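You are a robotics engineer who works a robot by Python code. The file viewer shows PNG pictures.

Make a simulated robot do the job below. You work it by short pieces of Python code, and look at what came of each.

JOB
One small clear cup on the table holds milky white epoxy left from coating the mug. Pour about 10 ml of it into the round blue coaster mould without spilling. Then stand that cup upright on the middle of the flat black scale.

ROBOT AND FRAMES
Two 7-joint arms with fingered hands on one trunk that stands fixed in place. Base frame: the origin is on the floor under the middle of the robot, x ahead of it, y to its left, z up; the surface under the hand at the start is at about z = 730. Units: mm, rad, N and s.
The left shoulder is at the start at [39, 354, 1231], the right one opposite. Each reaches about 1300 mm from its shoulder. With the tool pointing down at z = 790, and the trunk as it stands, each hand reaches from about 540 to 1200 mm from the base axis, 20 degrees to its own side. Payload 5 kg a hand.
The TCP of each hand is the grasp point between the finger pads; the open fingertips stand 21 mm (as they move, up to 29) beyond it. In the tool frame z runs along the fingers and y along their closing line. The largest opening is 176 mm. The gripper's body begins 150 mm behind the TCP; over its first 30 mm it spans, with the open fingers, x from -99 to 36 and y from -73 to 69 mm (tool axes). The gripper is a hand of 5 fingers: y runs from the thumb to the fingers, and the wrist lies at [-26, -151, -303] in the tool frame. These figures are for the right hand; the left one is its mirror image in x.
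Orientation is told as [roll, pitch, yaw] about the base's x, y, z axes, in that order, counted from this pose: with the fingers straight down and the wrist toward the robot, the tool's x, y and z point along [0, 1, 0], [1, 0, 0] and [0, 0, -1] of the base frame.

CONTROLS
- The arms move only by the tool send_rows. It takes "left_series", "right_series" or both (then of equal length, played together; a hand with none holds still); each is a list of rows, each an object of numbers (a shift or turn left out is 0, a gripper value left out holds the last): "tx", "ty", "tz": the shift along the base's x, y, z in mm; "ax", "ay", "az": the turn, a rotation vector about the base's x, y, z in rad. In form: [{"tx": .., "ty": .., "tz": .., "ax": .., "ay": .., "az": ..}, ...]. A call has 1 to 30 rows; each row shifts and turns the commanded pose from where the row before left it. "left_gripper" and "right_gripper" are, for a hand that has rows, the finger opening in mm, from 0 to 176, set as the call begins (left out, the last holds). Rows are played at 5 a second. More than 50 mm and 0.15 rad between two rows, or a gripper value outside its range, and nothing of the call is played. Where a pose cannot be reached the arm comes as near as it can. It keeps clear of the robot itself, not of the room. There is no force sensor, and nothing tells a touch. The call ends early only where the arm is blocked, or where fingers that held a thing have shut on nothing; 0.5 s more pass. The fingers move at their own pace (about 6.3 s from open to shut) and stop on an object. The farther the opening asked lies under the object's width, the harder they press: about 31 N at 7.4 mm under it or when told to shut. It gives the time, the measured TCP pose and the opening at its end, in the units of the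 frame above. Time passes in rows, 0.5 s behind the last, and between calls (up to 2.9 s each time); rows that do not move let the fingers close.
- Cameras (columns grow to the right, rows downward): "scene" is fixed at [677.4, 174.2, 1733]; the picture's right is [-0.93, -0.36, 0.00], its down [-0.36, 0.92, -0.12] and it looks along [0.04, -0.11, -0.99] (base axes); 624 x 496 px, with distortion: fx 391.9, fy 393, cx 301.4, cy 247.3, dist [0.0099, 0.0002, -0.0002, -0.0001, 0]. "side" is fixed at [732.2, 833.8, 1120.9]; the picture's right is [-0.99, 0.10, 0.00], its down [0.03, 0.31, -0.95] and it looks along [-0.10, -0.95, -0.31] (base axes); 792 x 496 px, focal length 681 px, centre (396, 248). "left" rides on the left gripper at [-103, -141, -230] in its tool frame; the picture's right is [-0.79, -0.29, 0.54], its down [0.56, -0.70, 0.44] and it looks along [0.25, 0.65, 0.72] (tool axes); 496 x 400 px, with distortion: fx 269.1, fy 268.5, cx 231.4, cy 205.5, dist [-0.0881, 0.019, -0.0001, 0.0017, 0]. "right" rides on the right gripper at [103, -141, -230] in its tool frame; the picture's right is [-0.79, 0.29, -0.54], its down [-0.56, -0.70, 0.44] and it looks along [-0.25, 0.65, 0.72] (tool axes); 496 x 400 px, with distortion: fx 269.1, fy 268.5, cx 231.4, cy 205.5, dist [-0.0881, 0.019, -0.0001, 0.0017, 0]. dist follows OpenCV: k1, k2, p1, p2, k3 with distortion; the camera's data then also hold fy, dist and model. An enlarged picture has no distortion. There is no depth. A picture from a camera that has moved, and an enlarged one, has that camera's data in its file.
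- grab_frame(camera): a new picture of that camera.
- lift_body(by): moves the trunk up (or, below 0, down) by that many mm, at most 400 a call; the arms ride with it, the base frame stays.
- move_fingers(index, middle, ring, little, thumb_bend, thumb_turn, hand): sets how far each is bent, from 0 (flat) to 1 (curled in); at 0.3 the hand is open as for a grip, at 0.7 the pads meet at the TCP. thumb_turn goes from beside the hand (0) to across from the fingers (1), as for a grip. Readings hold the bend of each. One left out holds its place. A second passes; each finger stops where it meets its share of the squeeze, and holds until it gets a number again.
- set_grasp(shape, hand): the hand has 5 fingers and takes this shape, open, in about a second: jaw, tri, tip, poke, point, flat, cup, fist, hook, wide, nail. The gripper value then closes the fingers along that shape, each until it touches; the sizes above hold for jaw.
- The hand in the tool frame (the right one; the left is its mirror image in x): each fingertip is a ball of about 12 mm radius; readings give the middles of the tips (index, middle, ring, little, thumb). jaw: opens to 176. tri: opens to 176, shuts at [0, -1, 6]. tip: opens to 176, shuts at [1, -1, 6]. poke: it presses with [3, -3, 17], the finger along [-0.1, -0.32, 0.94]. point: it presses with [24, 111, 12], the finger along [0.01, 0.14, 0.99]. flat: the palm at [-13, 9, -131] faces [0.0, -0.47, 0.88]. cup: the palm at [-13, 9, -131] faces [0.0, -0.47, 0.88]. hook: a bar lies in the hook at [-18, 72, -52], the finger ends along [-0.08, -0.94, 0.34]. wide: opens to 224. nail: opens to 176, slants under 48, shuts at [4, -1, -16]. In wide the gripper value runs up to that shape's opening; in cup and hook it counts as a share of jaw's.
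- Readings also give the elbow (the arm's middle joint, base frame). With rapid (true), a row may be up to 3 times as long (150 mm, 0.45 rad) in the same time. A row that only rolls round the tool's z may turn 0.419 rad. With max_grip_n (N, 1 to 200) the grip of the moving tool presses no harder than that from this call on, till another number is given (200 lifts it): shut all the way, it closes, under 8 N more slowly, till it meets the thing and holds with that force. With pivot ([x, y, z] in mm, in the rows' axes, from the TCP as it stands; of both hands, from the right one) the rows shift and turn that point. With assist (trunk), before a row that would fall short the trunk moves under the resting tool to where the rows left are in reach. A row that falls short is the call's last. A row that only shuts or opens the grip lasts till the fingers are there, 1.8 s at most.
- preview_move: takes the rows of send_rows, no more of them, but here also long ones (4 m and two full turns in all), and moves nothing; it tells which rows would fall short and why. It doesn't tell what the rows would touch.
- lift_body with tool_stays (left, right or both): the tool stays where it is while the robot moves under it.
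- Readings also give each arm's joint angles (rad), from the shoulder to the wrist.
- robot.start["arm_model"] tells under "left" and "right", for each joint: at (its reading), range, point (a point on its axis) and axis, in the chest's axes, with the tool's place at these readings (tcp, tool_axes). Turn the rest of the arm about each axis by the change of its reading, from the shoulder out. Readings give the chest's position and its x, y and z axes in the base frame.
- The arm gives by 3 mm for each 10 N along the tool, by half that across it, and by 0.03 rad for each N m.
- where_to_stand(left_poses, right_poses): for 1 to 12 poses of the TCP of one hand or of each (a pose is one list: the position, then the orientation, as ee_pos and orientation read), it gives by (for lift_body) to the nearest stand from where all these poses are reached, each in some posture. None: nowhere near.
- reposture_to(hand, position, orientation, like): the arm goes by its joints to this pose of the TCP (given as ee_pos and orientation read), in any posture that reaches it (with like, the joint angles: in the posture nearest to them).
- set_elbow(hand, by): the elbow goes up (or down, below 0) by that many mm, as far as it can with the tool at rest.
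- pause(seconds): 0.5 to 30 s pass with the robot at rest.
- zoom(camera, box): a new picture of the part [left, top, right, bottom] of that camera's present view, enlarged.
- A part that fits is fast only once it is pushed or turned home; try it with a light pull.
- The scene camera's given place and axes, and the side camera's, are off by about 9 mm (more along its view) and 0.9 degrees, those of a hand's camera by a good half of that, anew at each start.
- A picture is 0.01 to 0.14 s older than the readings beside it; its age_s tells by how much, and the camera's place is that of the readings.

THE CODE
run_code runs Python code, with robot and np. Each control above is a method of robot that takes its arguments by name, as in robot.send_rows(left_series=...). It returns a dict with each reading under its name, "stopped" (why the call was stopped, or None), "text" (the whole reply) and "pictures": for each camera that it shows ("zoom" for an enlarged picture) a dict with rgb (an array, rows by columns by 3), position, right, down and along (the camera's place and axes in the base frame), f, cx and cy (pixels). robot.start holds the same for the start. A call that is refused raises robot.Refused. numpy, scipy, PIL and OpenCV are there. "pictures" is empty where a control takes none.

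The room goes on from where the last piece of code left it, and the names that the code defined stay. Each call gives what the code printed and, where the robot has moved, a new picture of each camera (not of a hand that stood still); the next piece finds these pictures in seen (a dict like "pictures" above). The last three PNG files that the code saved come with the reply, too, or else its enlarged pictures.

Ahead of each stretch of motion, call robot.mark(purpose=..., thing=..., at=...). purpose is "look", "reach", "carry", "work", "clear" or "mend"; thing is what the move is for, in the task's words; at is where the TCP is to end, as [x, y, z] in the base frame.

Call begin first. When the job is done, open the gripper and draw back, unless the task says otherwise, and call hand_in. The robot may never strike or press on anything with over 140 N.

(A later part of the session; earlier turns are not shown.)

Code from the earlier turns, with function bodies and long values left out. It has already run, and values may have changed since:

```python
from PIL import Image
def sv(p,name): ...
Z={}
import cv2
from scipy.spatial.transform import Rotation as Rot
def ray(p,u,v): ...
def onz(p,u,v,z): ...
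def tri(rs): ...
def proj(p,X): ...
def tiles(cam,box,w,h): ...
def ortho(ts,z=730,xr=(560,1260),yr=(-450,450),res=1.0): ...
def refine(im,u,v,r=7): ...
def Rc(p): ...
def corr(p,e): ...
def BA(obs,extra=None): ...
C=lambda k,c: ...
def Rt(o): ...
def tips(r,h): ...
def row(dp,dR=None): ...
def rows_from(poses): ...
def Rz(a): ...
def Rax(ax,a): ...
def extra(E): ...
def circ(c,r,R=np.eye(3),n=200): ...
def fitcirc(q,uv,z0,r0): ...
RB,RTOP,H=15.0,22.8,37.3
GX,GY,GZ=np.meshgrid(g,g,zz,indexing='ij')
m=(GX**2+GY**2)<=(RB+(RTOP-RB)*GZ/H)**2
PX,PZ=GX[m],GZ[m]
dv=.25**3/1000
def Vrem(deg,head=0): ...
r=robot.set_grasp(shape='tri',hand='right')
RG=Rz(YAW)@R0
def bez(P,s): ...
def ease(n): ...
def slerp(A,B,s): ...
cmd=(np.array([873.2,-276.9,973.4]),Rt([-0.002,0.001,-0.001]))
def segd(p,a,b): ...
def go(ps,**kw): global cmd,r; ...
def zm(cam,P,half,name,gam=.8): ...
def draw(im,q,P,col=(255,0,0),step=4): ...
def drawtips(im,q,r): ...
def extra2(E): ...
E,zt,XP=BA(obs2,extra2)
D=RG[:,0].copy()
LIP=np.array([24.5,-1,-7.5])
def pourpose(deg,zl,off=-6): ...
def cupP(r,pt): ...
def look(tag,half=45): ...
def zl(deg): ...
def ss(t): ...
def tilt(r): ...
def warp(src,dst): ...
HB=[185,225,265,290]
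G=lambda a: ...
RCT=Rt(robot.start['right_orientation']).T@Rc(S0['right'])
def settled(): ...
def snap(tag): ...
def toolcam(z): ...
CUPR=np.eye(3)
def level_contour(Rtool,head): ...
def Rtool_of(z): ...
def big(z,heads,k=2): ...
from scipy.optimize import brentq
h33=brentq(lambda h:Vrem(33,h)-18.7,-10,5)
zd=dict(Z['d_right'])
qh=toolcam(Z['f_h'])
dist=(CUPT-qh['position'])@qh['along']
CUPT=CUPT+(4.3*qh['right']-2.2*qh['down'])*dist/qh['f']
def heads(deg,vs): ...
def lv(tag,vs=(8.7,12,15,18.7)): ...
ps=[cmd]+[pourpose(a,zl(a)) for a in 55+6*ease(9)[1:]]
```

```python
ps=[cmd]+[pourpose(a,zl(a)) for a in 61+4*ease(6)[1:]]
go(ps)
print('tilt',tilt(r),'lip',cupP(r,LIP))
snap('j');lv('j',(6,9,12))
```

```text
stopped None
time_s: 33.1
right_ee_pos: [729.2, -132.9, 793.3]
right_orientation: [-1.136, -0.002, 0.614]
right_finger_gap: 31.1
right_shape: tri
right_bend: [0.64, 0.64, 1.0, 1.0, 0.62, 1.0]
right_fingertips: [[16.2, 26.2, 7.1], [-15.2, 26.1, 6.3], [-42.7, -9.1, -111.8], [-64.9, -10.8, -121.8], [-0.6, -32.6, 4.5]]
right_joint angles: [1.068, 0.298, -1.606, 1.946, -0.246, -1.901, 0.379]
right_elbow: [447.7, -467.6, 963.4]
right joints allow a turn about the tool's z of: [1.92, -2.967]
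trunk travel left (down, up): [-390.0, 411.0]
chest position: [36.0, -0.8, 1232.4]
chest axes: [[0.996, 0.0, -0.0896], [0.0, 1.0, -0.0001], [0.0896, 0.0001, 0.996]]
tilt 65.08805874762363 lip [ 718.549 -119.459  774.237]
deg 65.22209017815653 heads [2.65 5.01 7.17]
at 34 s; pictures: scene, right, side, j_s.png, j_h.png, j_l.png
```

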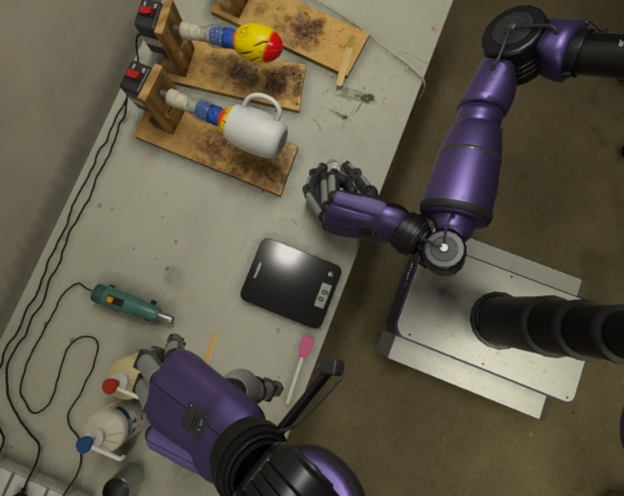

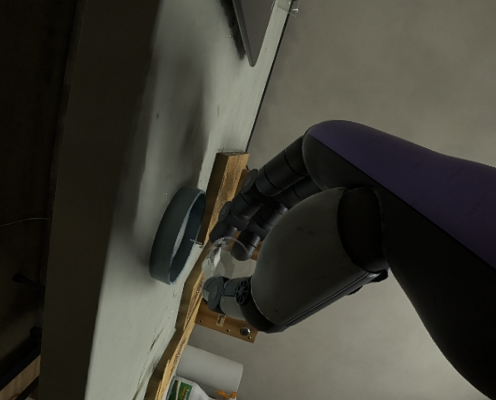

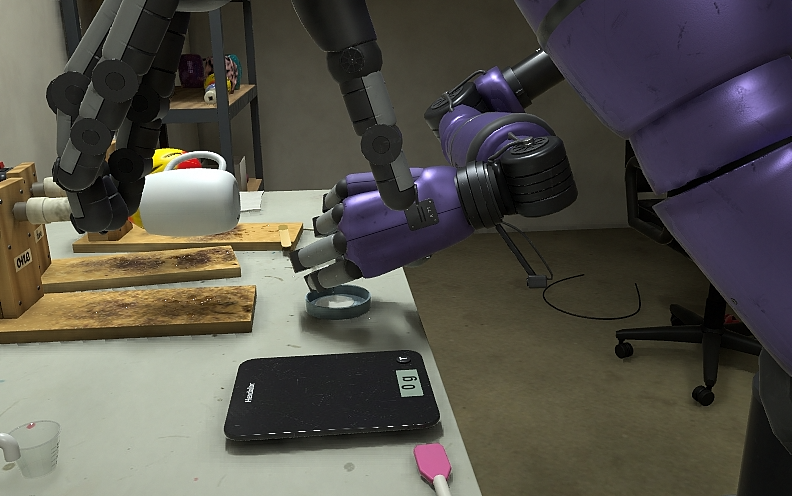

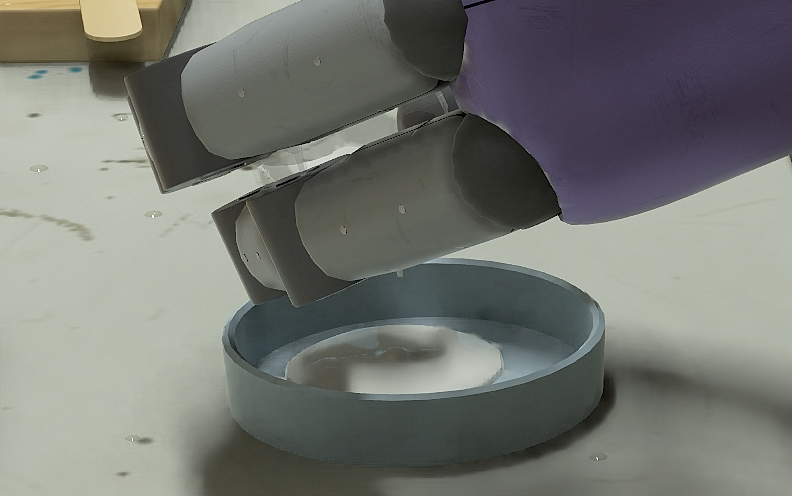

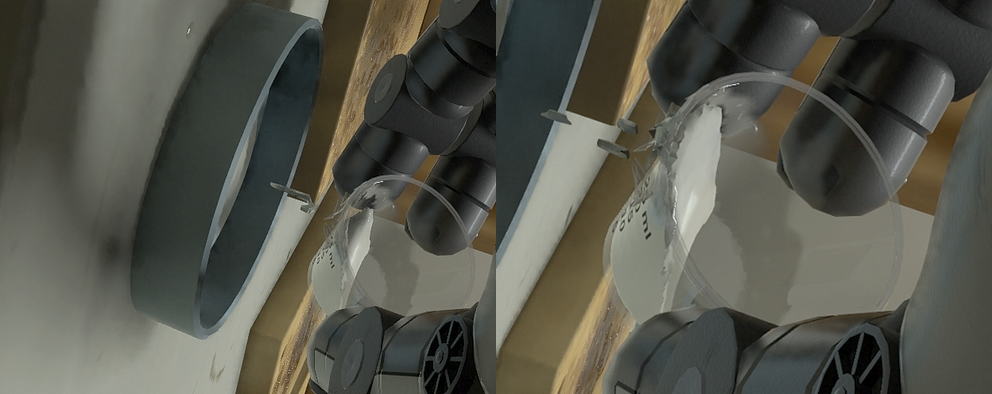

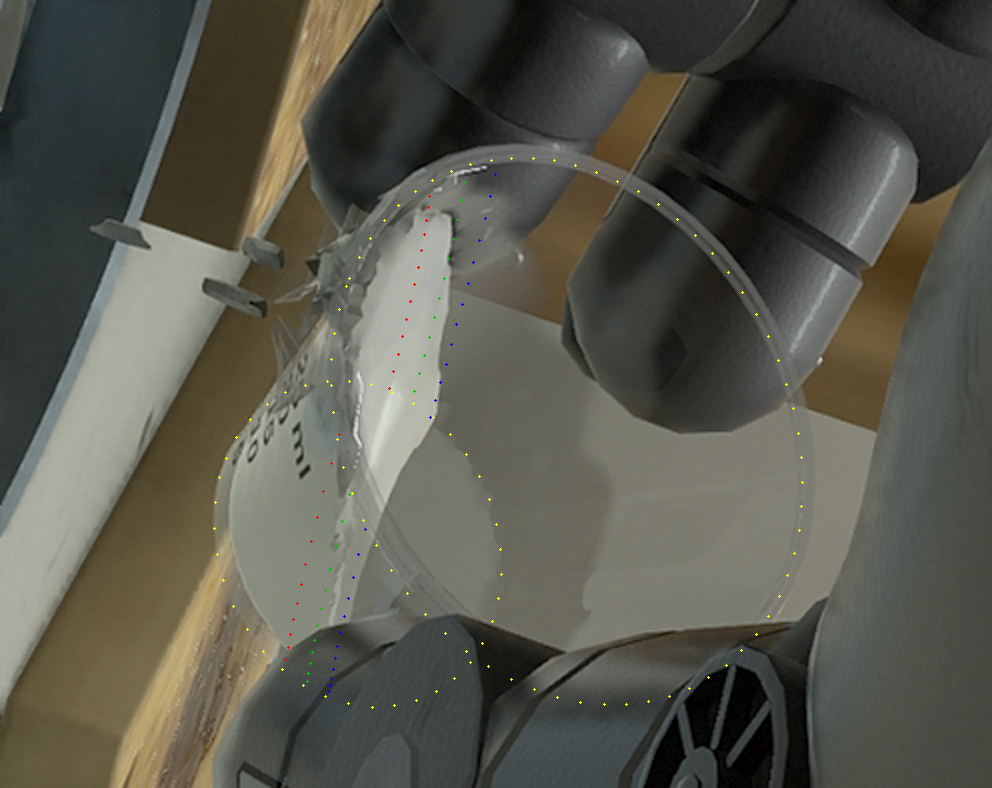

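```python
r=robot.pause(seconds=0.5);print(r['time_s'])
if r['time_s']<35.3:
    r=robot.pause(seconds=max(.5,35.9-r['time_s']));print(r['time_s'])
snap('k');lv('k',(6,9,12))
```

```text
34.2
35.9
deg 65.20875948919696 heads [2.64 5.   7.17]
at 36 s; pictures: scene, side, k_s.png, k_h.png, k_l.png
```

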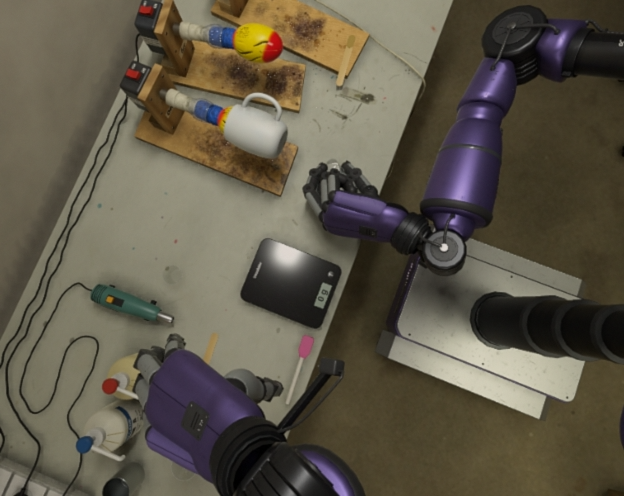

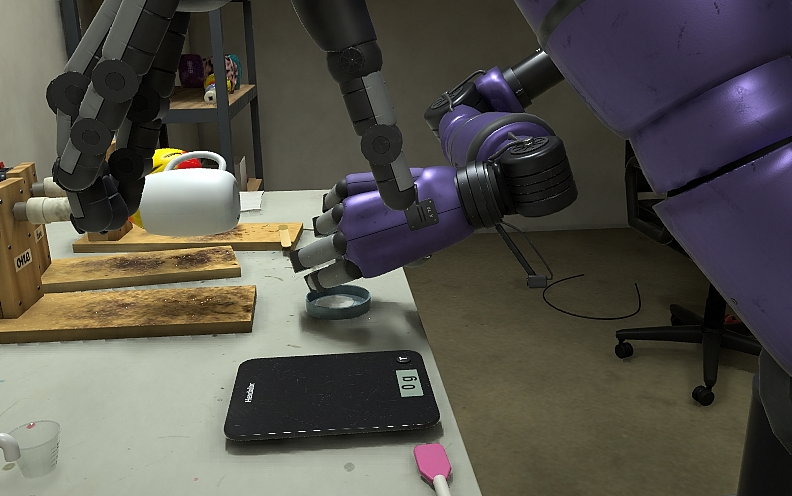

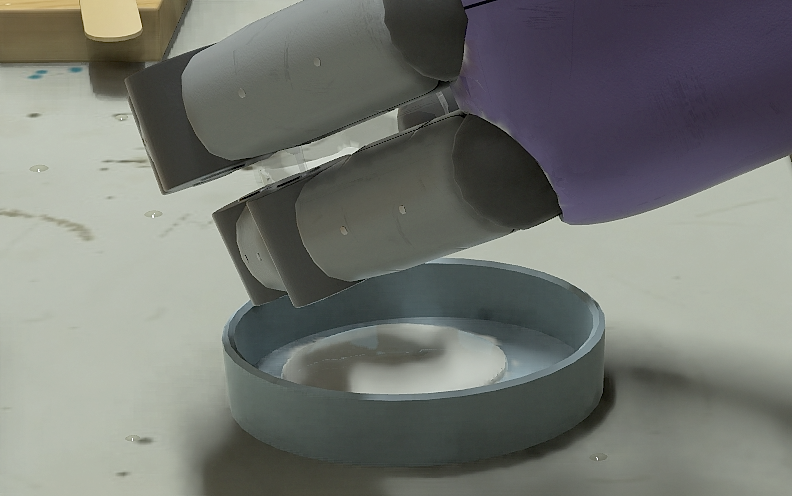

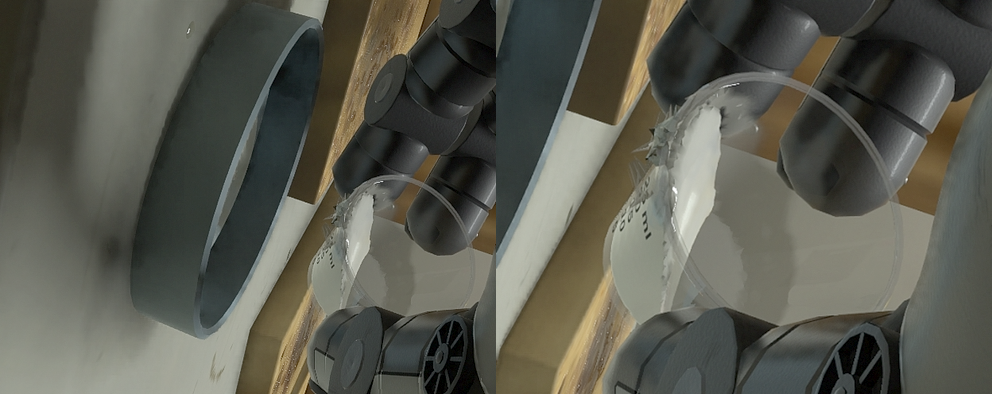

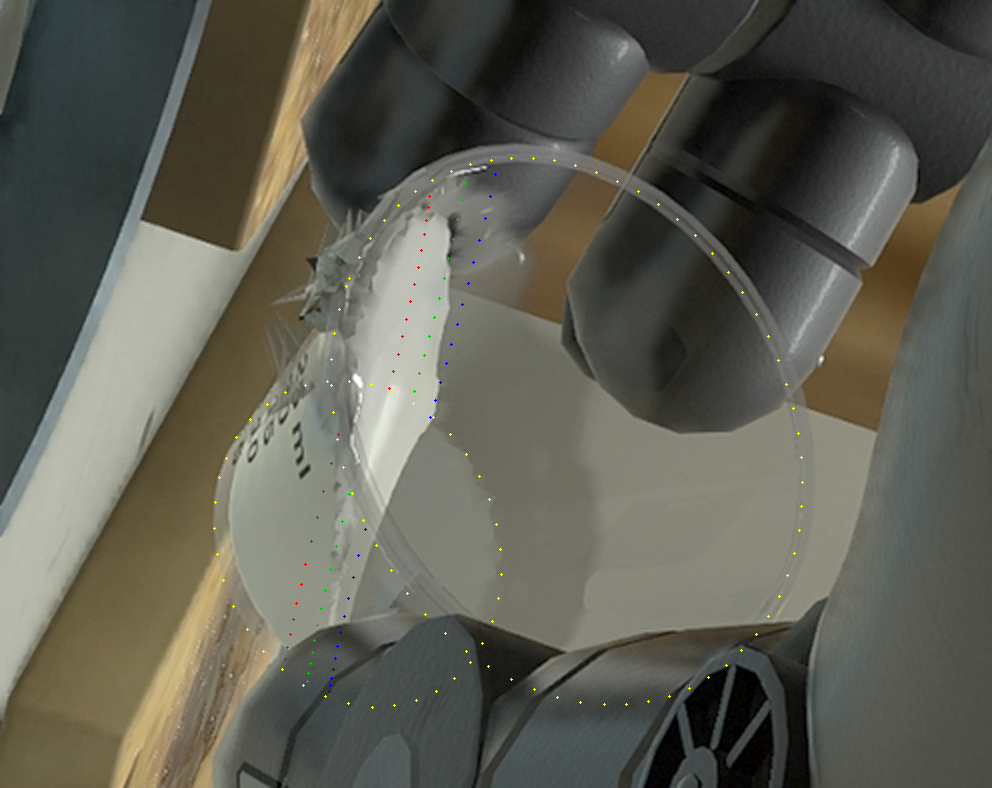

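```python
PY=GY[m]
def hit(z,u,v,which,gap=0.8):
    o,d=ray(toolcam(z),u/2,v/2);t=np.arange(200,400,.05);P=o+t[:,None]*d-CUPT
    ins=(P[:,2]>-3)&(P[:,2]<H-gap)&(np.hypot(P[:,0],P[:,1])<RTOP-gap+(RB-RTOP)*P[:,2]/H)
    i=np.where(ins)[0]
    return None if len(i)==0 else P[i[-1] if which=='far' else i[0]]
def vol(z,far,near,gap=.8):
    P=[hit(z,u,v,'far',gap) for u,v in far]+[hit(z,u,v,'near',gap) for u,v in near];P=np.array([p for p in P if p is not None])
    R=Rtool_of(z);W=P@R.T
    A=np.c_[W[:,:2]@D[:2],np.ones(len(W))];co=np.linalg.lstsq(A,W[:,2],rcond=None)[0]
    Q=np.c_[PX,PY,H-PZ]@R.T
    return (Q[:,2]<co[0]*(Q[:,:2]@D[:2])+co[1]).sum()*dv,np.degrees(np.arctan(co[0])),np.round(W[:,2]-A@co,1)
print('f',vol(Z['f_h'],[(450,236),(510,270),(555,350),(575,450),(578,530),(560,600)],[(345,480),(355,560),(378,615)]))
print('g',vol(Z['g_h'],[(487,205),(505,280),(527,360),(535,450),(530,540),(510,620)],[(362,520),(372,570),(385,610)]))
print('h',vol(Z['h_h'],[(460,220),(490,295),(500,360),(503,455),(470,520),(437,610)],[(353,500),(355,550),(365,605)]))
print('i',vol(Z['i_h'],[(455,220),(461,290),(462,360),(465,420),(425,480),(395,560),(378,610)],[(350,490),(342,550),(340,610)]))
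print('k',vol(Z['k_h'],[(448,220),(450,290),(440,355),(438,410),(415,450),(390,500),(365,565),(350,620)],[(335,560),(332,610),(341,510)]))
```

```text
f (np.float64(20.333109375), np.float64(-0.4790671847779394), array([-1.1, -0.4, -0.1, -0.1,  0.4, -0. ,  1.2, -0. , -0. ]))
g (np.float64(19.667625), np.float64(-4.174042780165003), array([ 0.3, -1.1, -0.6, -0.1,  0.3,  0.4, -0.1,  0.3,  0.7]))
h (np.float64(15.103390625000001), np.float64(-2.6534349583921952), array([-0.8, -0.1,  0.5,  1.2, -0.7, -0.8, -0. ,  0.1,  0.6]))
i (np.float64(11.33265625), np.float64(-2.6595542502076936), array([-0.1,  0.1,  0.5,  1.5, -0.5, -0.6, -0.5,  0.1, -0.2, -0.2]))
k (np.float64(9.653453125), np.float64(-3.752212513508242), array([-0.2,  0.3,  0.2,  0.9,  0. , -0.5, -0.6, -0.2, -0. ,  0.2, -0.2]))
at 36 s; pictures: none, as the robot has not moved
```

```python
ps=[cmd]+[pourpose(65*(1-s),zl(65*(1-s)),-6+18*s) for s in ease(17)[1:]]
robot.mark(purpose='work',thing='pour epoxy into the round blue coaster mould',at=[float(a) for a in ps[-1][0]])
go(ps)
print('tilt',tilt(r),'lip',cupP(r,LIP))
r=robot.pause(seconds=1.5)
snap('m');lv('m',(6,8.7,12))
```

```text
stopped None
time_s: 39.5
right_ee_pos: [724.4, -125.8, 797.8]
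right_orientation: [0.001, -0.002, 0.615]
right_finger_gap: 31.1
right_shape: tri
right_bend: [0.64, 0.64, 1.0, 1.0, 0.62, 1.0]
right_fingertips: [[16.2, 26.2, 7.1], [-15.2, 26.1, 6.3], [-42.7, -9.1, -111.8], [-64.9, -10.8, -121.8], [-0.6, -32.6, 4.5]]
right_joint angles: [0.911, 0.592, -0.922, 1.988, 0.768, -1.354, 0.459]
right_elbow: [372.9, -606.0, 959.4]
right joints allow a turn about the tool's z of: [1.047, -3.316]
trunk travel left (down, up): [-390.0, 411.0]
chest position: [36.0, -1.2, 1232.2]
chest axes: [[0.996, 0.0, -0.0897], [0.0, 1.0, 0.0003], [0.0897, -0.0003, 0.996]]
tilt 0.12811724073688527 lip [ 709.44  -106.381  805.322]
deg 0.30119040392396984 heads [-29.54 -26.54 -23.1 ]
at 41 s; pictures: scene, right, side, m_s.png, m_h.png, m_l.png
```

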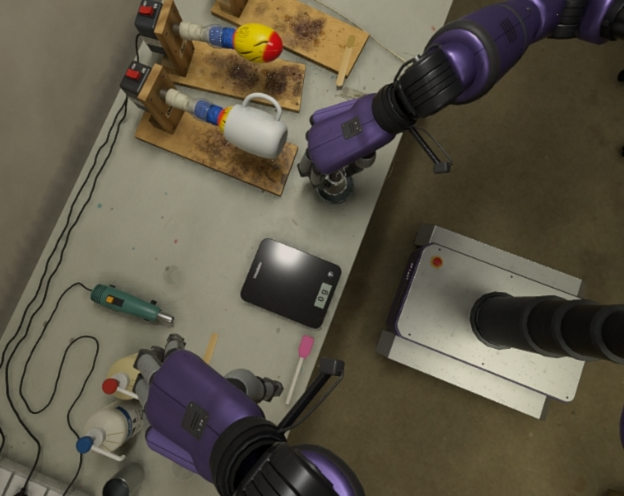

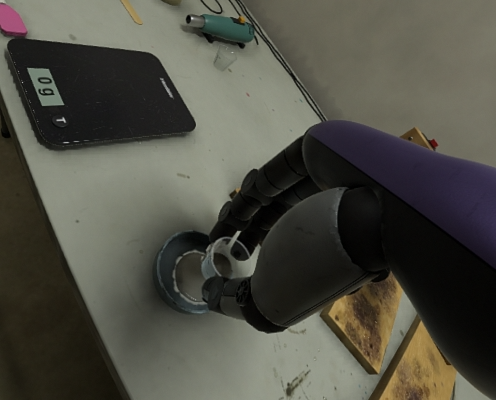

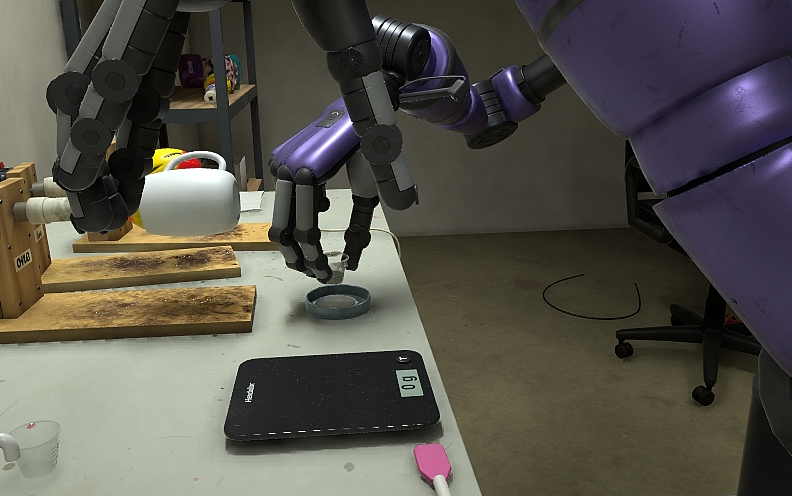

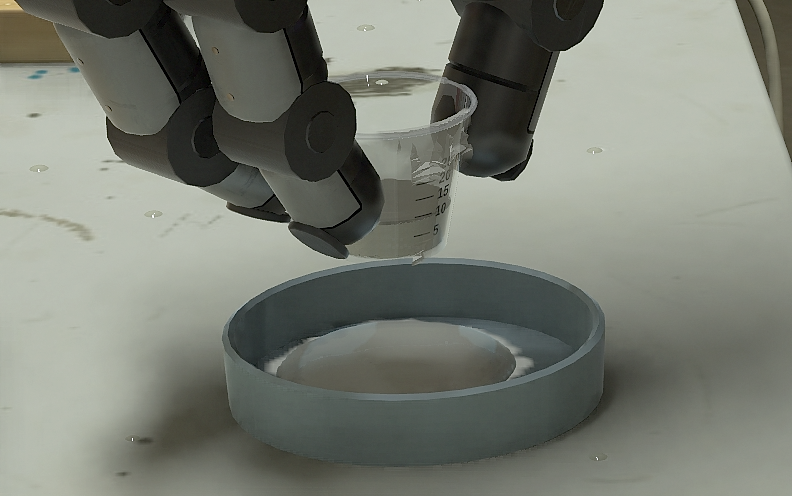

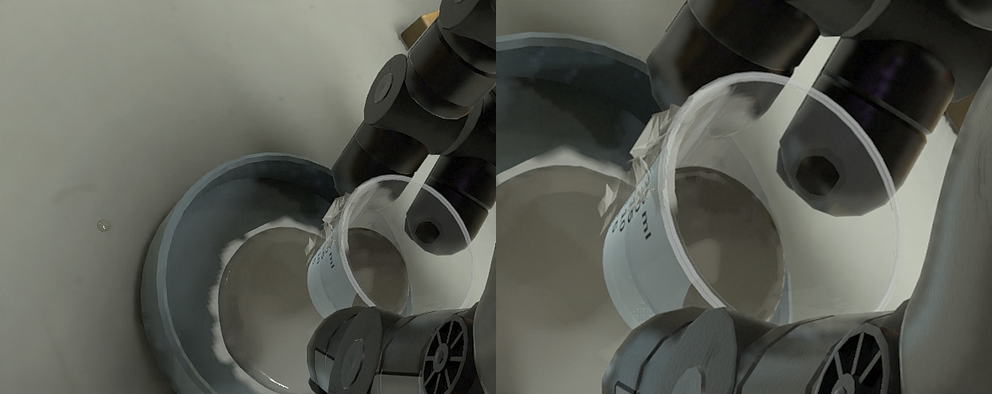

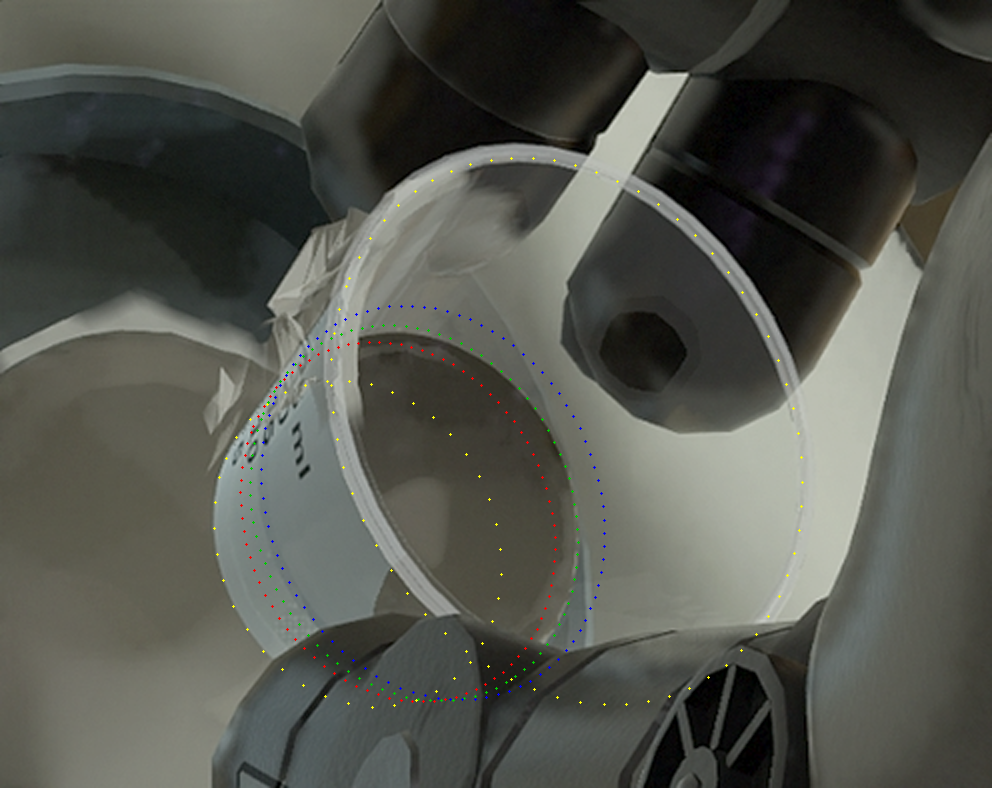

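```python
z1=robot.zoom(camera='side',box=[312,246,362,290])['pictures']['zoom']
r=robot.pause(seconds=3)
z2=robot.zoom(camera='side',box=[312,246,362,290])['pictures']['zoom']
Image.fromarray(np.vstack([G(z1['rgb']),G(z2['rgb'])])).save('n1.png')
Z['n_h']=robot.zoom(camera='right',box=HB)['pictures']['zoom'];lv('n',(6,8.7,12))
q,im=zm('scene',[717,-116,750],80,'n_sc',.7)
```

```text
deg 0.30119040392396984 heads [-29.54 -26.54 -23.1 ]
at 44 s; pictures: scene, side, n1.png, n_l.png, n_sc.png
```

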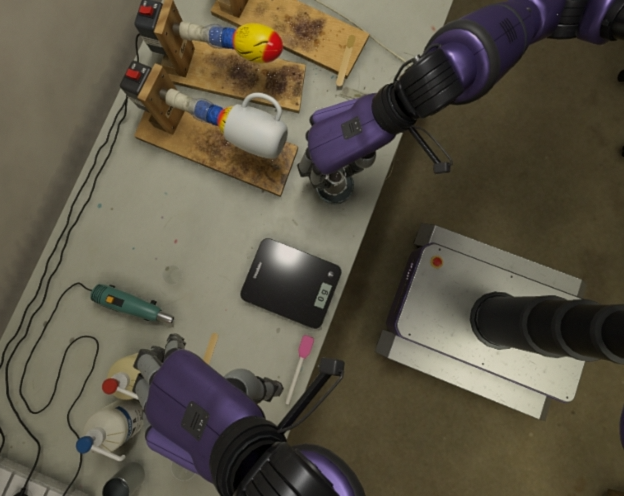

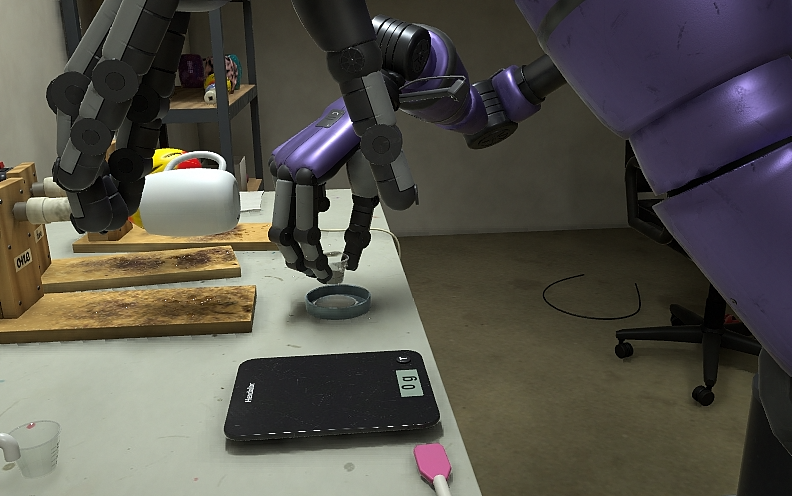

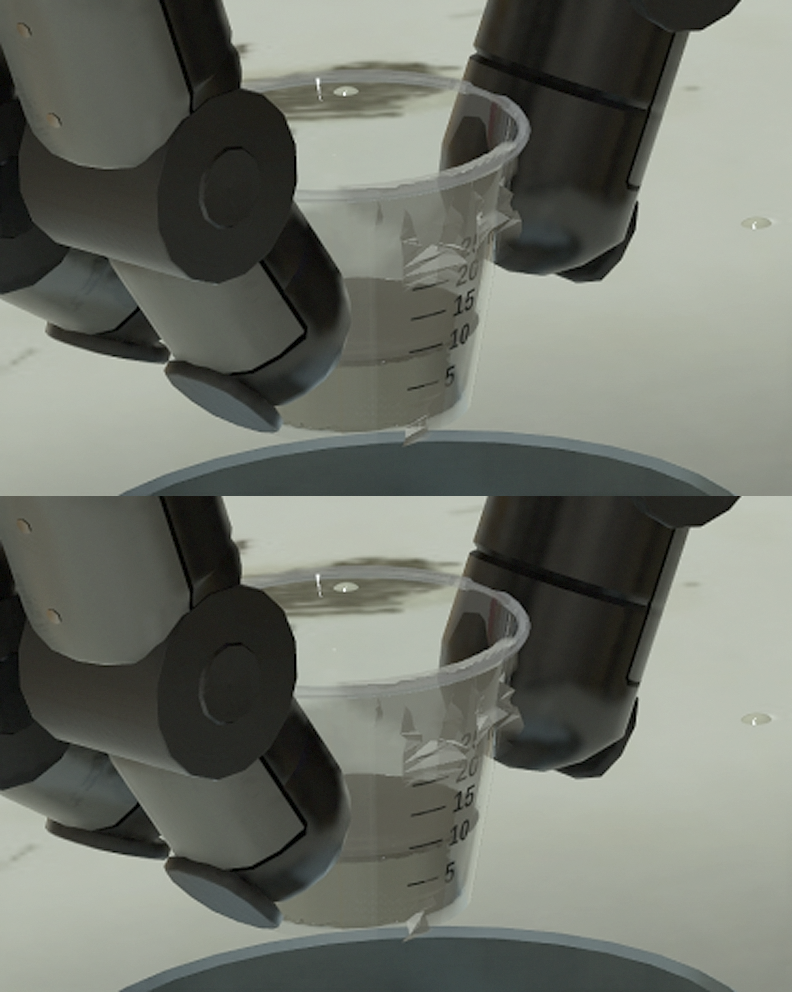

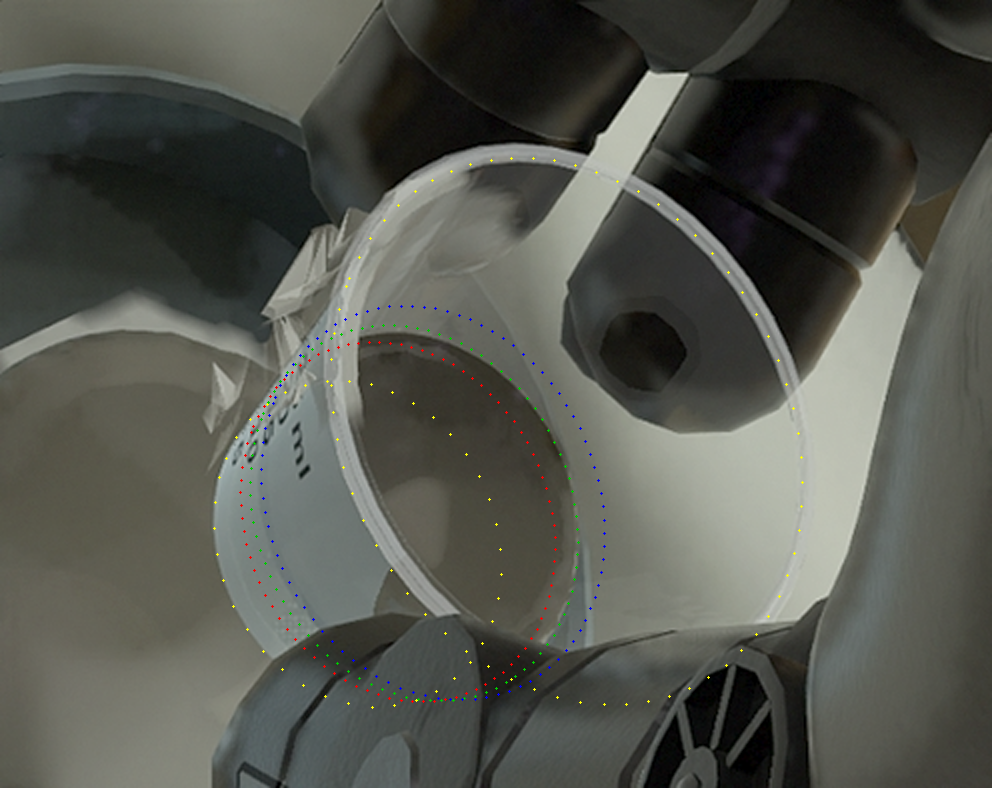

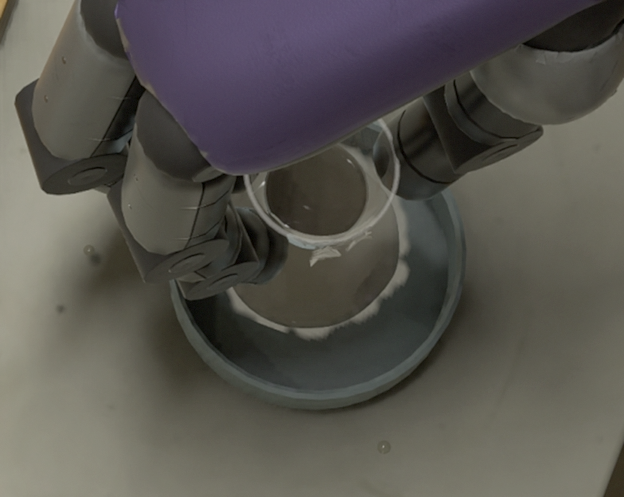

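```python
qsc=C('scene_scale','scene')
ed=np.array([onz(qsc,u,v,748.5) for u,v in [(152,195),(363,127),(483,324),(267,390)]]);SC=np.array([(ed[0,0]+ed[2,0])/2,(ed[1,1]+ed[3,1])/2]);print(ed,SC)
tg=np.r_[SC+[1.2,.8],783.]
P=[cmd[0],cmd[0]+[0,60,12],tg+[0,-30,45],tg+[0,0,40],tg]
ps=[(bez(P,s),RG) for s in ease(24)]
pv=robot.preview_move(right_series=rows_from(ps))['text'];print(pv)
assert pv.startswith('every')
robot.mark(purpose='carry',thing='small clear cup to the middle of the flat black scale',at=[float(tg[0]),float(tg[1]),779])
go(ps)
q,im=zm('side',np.r_[SC,765],35,'p_side',.6)
draw(im,q,circ(np.r_[SC,749],15.6));Image.fromarray(im).save('p_side.png')
q,im=zm('scene',np.r_[SC,750],130,'p_sc',.7)
draw(im,q,circ(np.r_[SC,790],24.5));Image.fromarray(im).save('p_sc.png')
print(settled()[0])
```

```text
[[836.349 159.687 748.5  ]
 [732.38   73.959 748.5  ]
 [621.538 158.164 748.5  ]
 [727.517 242.324 748.5  ]] [728.943 158.141]
every row is in reach
right fingertips at the last pose, as now bent (base frame): [[740.0, 188.0, 775.0], [758.0, 162.0, 775.0], [746.0, 119.0, 894.0], [757.0, 100.0, 903.0], [702.0, 141.0, 777.0]]
stopped None
time_s: 49.3
right_ee_pos: [729.1, 160.9, 781.4]
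right_orientation: [-0.001, -0.002, 0.613]
right_finger_gap: 31.1
right_shape: tri
right_bend: [0.64, 0.64, 1.0, 1.0, 0.62, 1.0]
right_fingertips: [[16.2, 26.2, 7.1], [-15.2, 26.1, 6.3], [-42.7, -9.1, -111.8], [-64.9, -10.8, -121.8], [-0.6, -32.6, 4.5]]
right_joint angles: [1.016, 0.08, -1.112, 1.641, 0.518, -1.407, 0.628]
right_elbow: [452.0, -360.4, 950.7]
right joints allow a turn about the tool's z of: [1.222, -1.92]
trunk travel left (down, up): [-390.0, 411.0]
chest position: [35.9, -0.8, 1232.5]
chest axes: [[0.996, 0.0, -0.0895], [0.0, 1.0, -0.0001], [0.0895, 0.0001, 0.996]]
[728.754 158.466 784.786]
at 49 s; pictures: scene, right, side, p_side.png, p_sc.png
```

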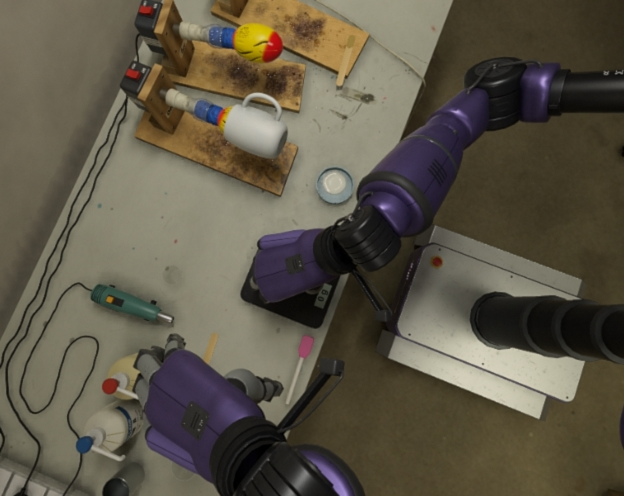

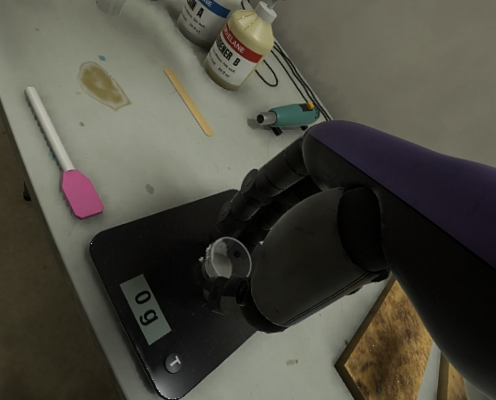

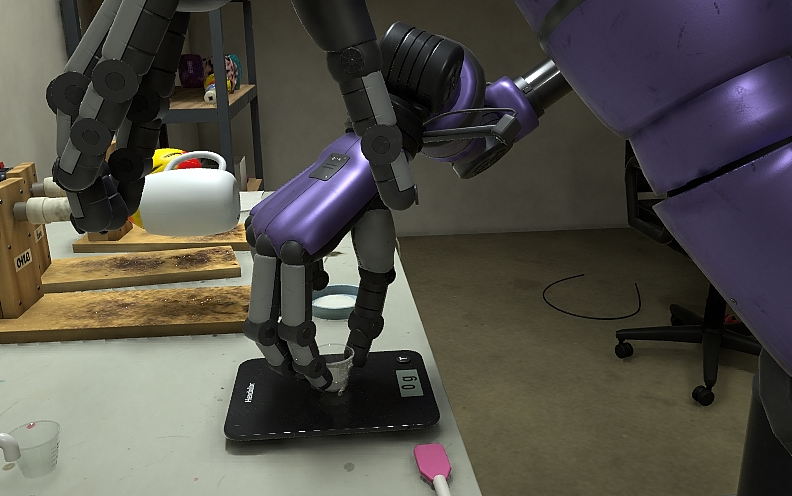

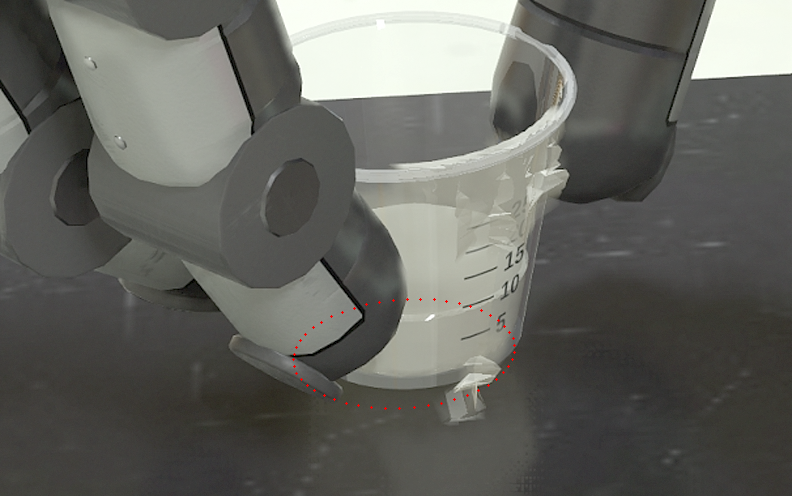

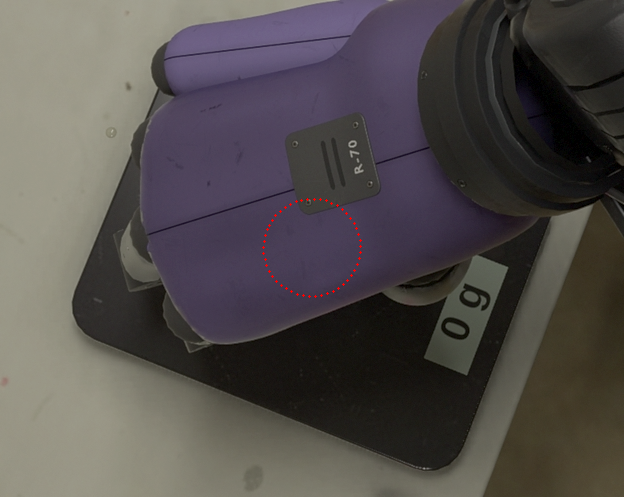

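```python
go([(cmd[0]+[0,0,-4*s],RG) for s in ease(4)])
q,im=zm('side',np.r_[SC+[-35,0],765],50,'q_side',.6)
draw(im,q,circ(np.r_[SC,749],15.6));Image.fromarray(im).save('q_side.png')
```

```text
stopped None
time_s: 50.4
right_ee_pos: [730.1, 159.1, 778.6]
right_orientation: [-0.001, -0.002, 0.613]
right_finger_gap: 31.1
right_shape: tri
right_bend: [0.64, 0.64, 1.0, 1.0, 0.62, 1.0]
right_fingertips: [[16.2, 26.2, 7.1], [-15.2, 26.1, 6.3], [-42.7, -9.1, -111.8], [-64.9, -10.8, -121.8], [-0.6, -32.6, 4.5]]
right_joint angles: [1.012, 0.082, -1.114, 1.637, 0.517, -1.401, 0.627]
right_elbow: [451.1, -363.3, 949.0]
right joints allow a turn about the tool's z of: [1.222, -1.92]
trunk travel left (down, up): [-390.0, 411.0]
chest position: [35.9, -0.8, 1232.5]
chest axes: [[0.996, 0.0, -0.0895], [0.0, 1.0, -0.0001], [0.0895, 0.0001, 0.996]]
at 50 s; pictures: scene, right, side, q_side.png
```

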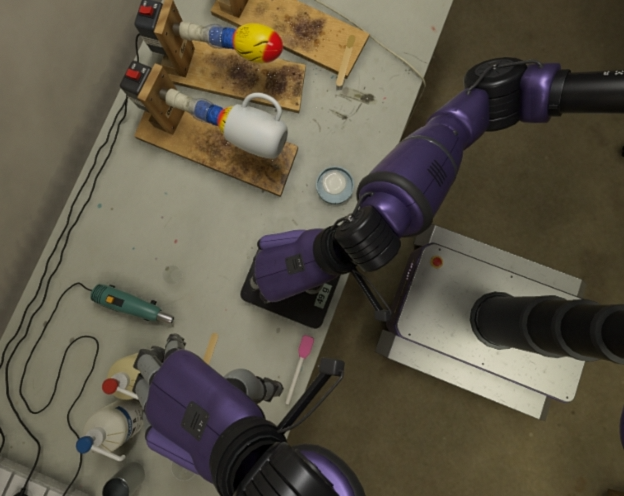

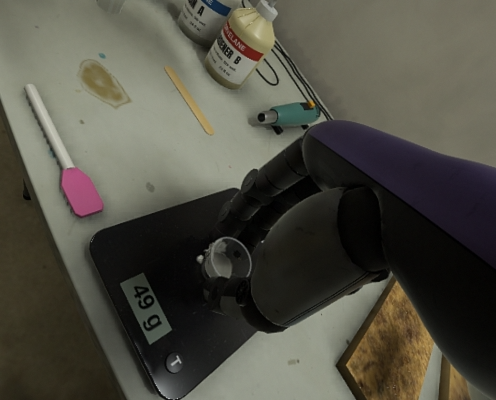

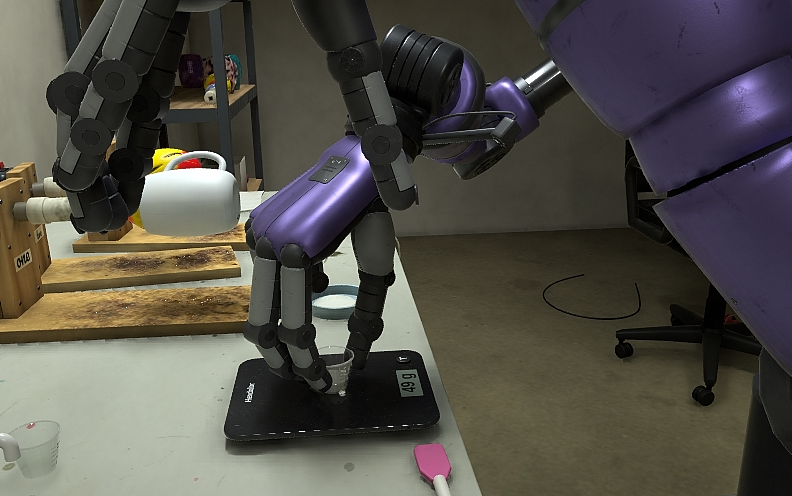

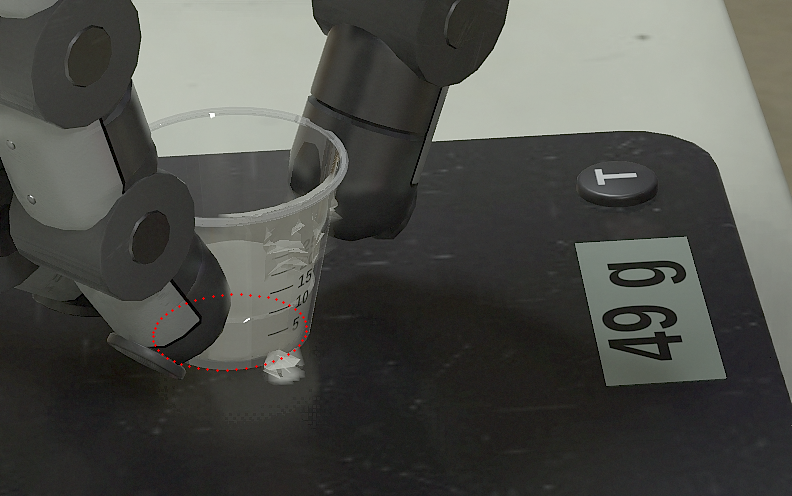

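```python
robot.mark(purpose='clear',thing='small clear cup on the scale',at=[700,40,900])
go([cmd,cmd],right_gripper=70)
q,im=zm('side',np.r_[SC+[-35,0],765],50,'r_side',.6)
```

```text
stopped None
time_s: 52.1
right_ee_pos: [730.0, 159.1, 778.5]
right_orientation: [-0.001, -0.002, 0.613]
right_finger_gap: 69.7
right_shape: tri
right_bend: [0.54, 0.54, 0.96, 0.96, 0.54, 1.0]
right_fingertips: [[16.3, 47.0, 7.1], [-15.0, 46.3, 7.4], [-42.8, -13.3, -98.6], [-64.7, -14.3, -108.2], [0.2, -48.8, 6.0]]
right_joint angles: [1.012, 0.082, -1.114, 1.637, 0.517, -1.401, 0.627]
right_elbow: [451.1, -363.3, 949.0]
right joints allow a turn about the tool's z of: [1.222, -1.92]
trunk travel left (down, up): [-390.0, 411.0]
chest position: [36.0, -0.8, 1232.5]
chest axes: [[0.996, 0.0, -0.0896], [0.0, 1.0, -0.0001], [0.0896, 0.0001, 0.996]]
at 52 s; pictures: scene, right, side, r_side.png
```

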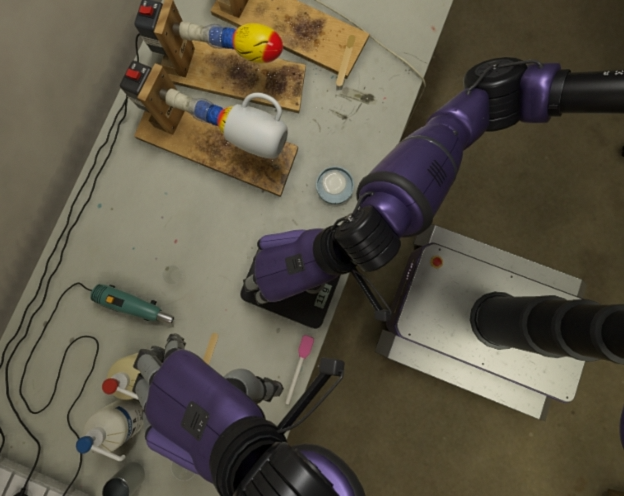

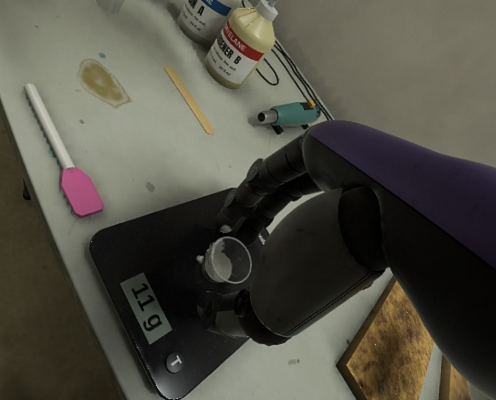

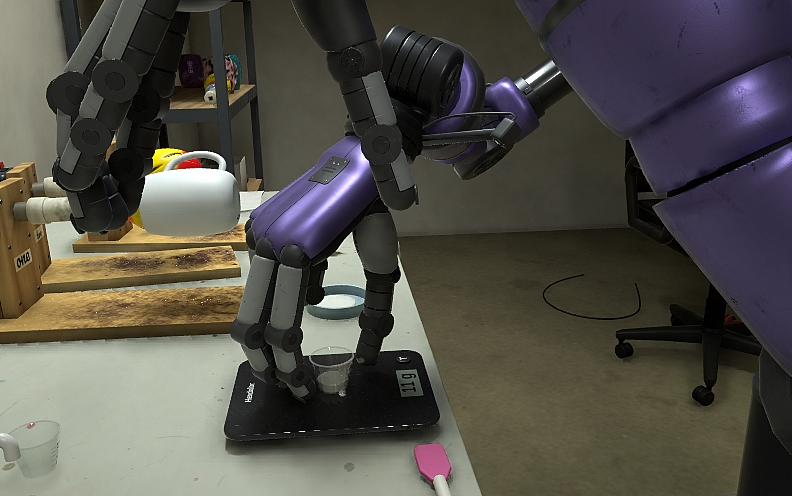

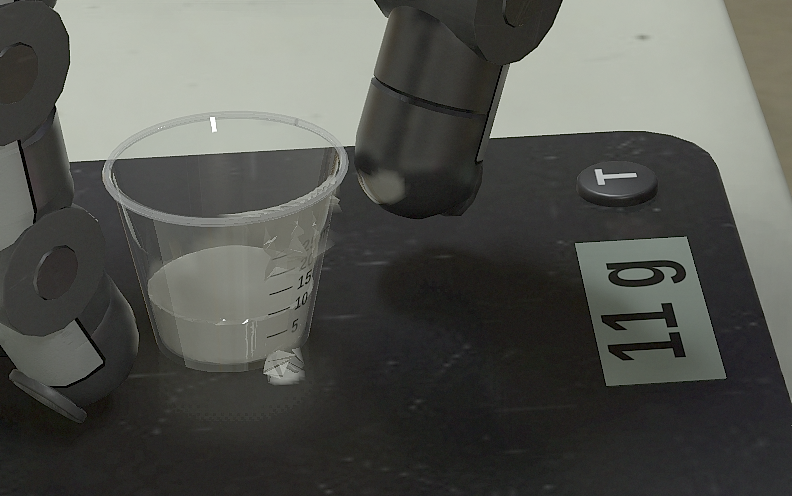

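```python
tg=np.array([660,10,930.])
P=[cmd[0],cmd[0]+[0,0,70],cmd[0]+[0,0,120],cmd[0]+[-10,-25,150],tg]
ps=[(bez(P,s),RG) for s in ease(15)]
pv=robot.preview_move(right_series=rows_from(ps))['text'];assert pv.startswith('every'),pv
robot.mark(purpose='clear',thing='small clear cup on the scale',at=[660,10,930])
go(ps,right_gripper=130)
q,im=zm('side',[715,40,750],100,'u_side',.8)
q,im=zm('scene',[720,40,750],215,'u_scene',.8)
q,im=zm('scene',np.r_[SC,750],130,'u_sc2',.7)
draw(im,q,circ(np.r_[SC,787],24.5),step=10);Image.fromarray(im).save('u_sc2.png')
```

```text
stopped None
time_s: 55.6
right_ee_pos: [658.9, 11.3, 928.7]
right_orientation: [0.006, -0.003, 0.613]
right_finger_gap: 129.7
right_shape: tri
right_bend: [0.4, 0.41, 0.95, 0.96, 0.41, 0.99]
right_fingertips: [[15.2, 76.5, 7.4], [-14.0, 77.8, 6.7], [-43.4, -13.1, -96.3], [-64.7, -14.3, -108.2], [0.5, -79.0, 5.1]]
right_joint angles: [1.119, 0.34, -0.981, 2.065, 0.771, -1.651, 0.712]
right_elbow: [464.6, -492.5, 1005.1]
right joints allow a turn about the tool's z of: [2.269, -3.665]
trunk travel left (down, up): [-390.0, 411.0]
chest position: [36.7, -0.6, 1231.3]
chest axes: [[0.9959, 0.0, -0.09], [0.0, 1.0, -0.0001], [0.09, 0.0001, 0.9959]]
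at 56 s; pictures: scene, right, side, u_side.png, u_scene.png, u_sc2.png
```

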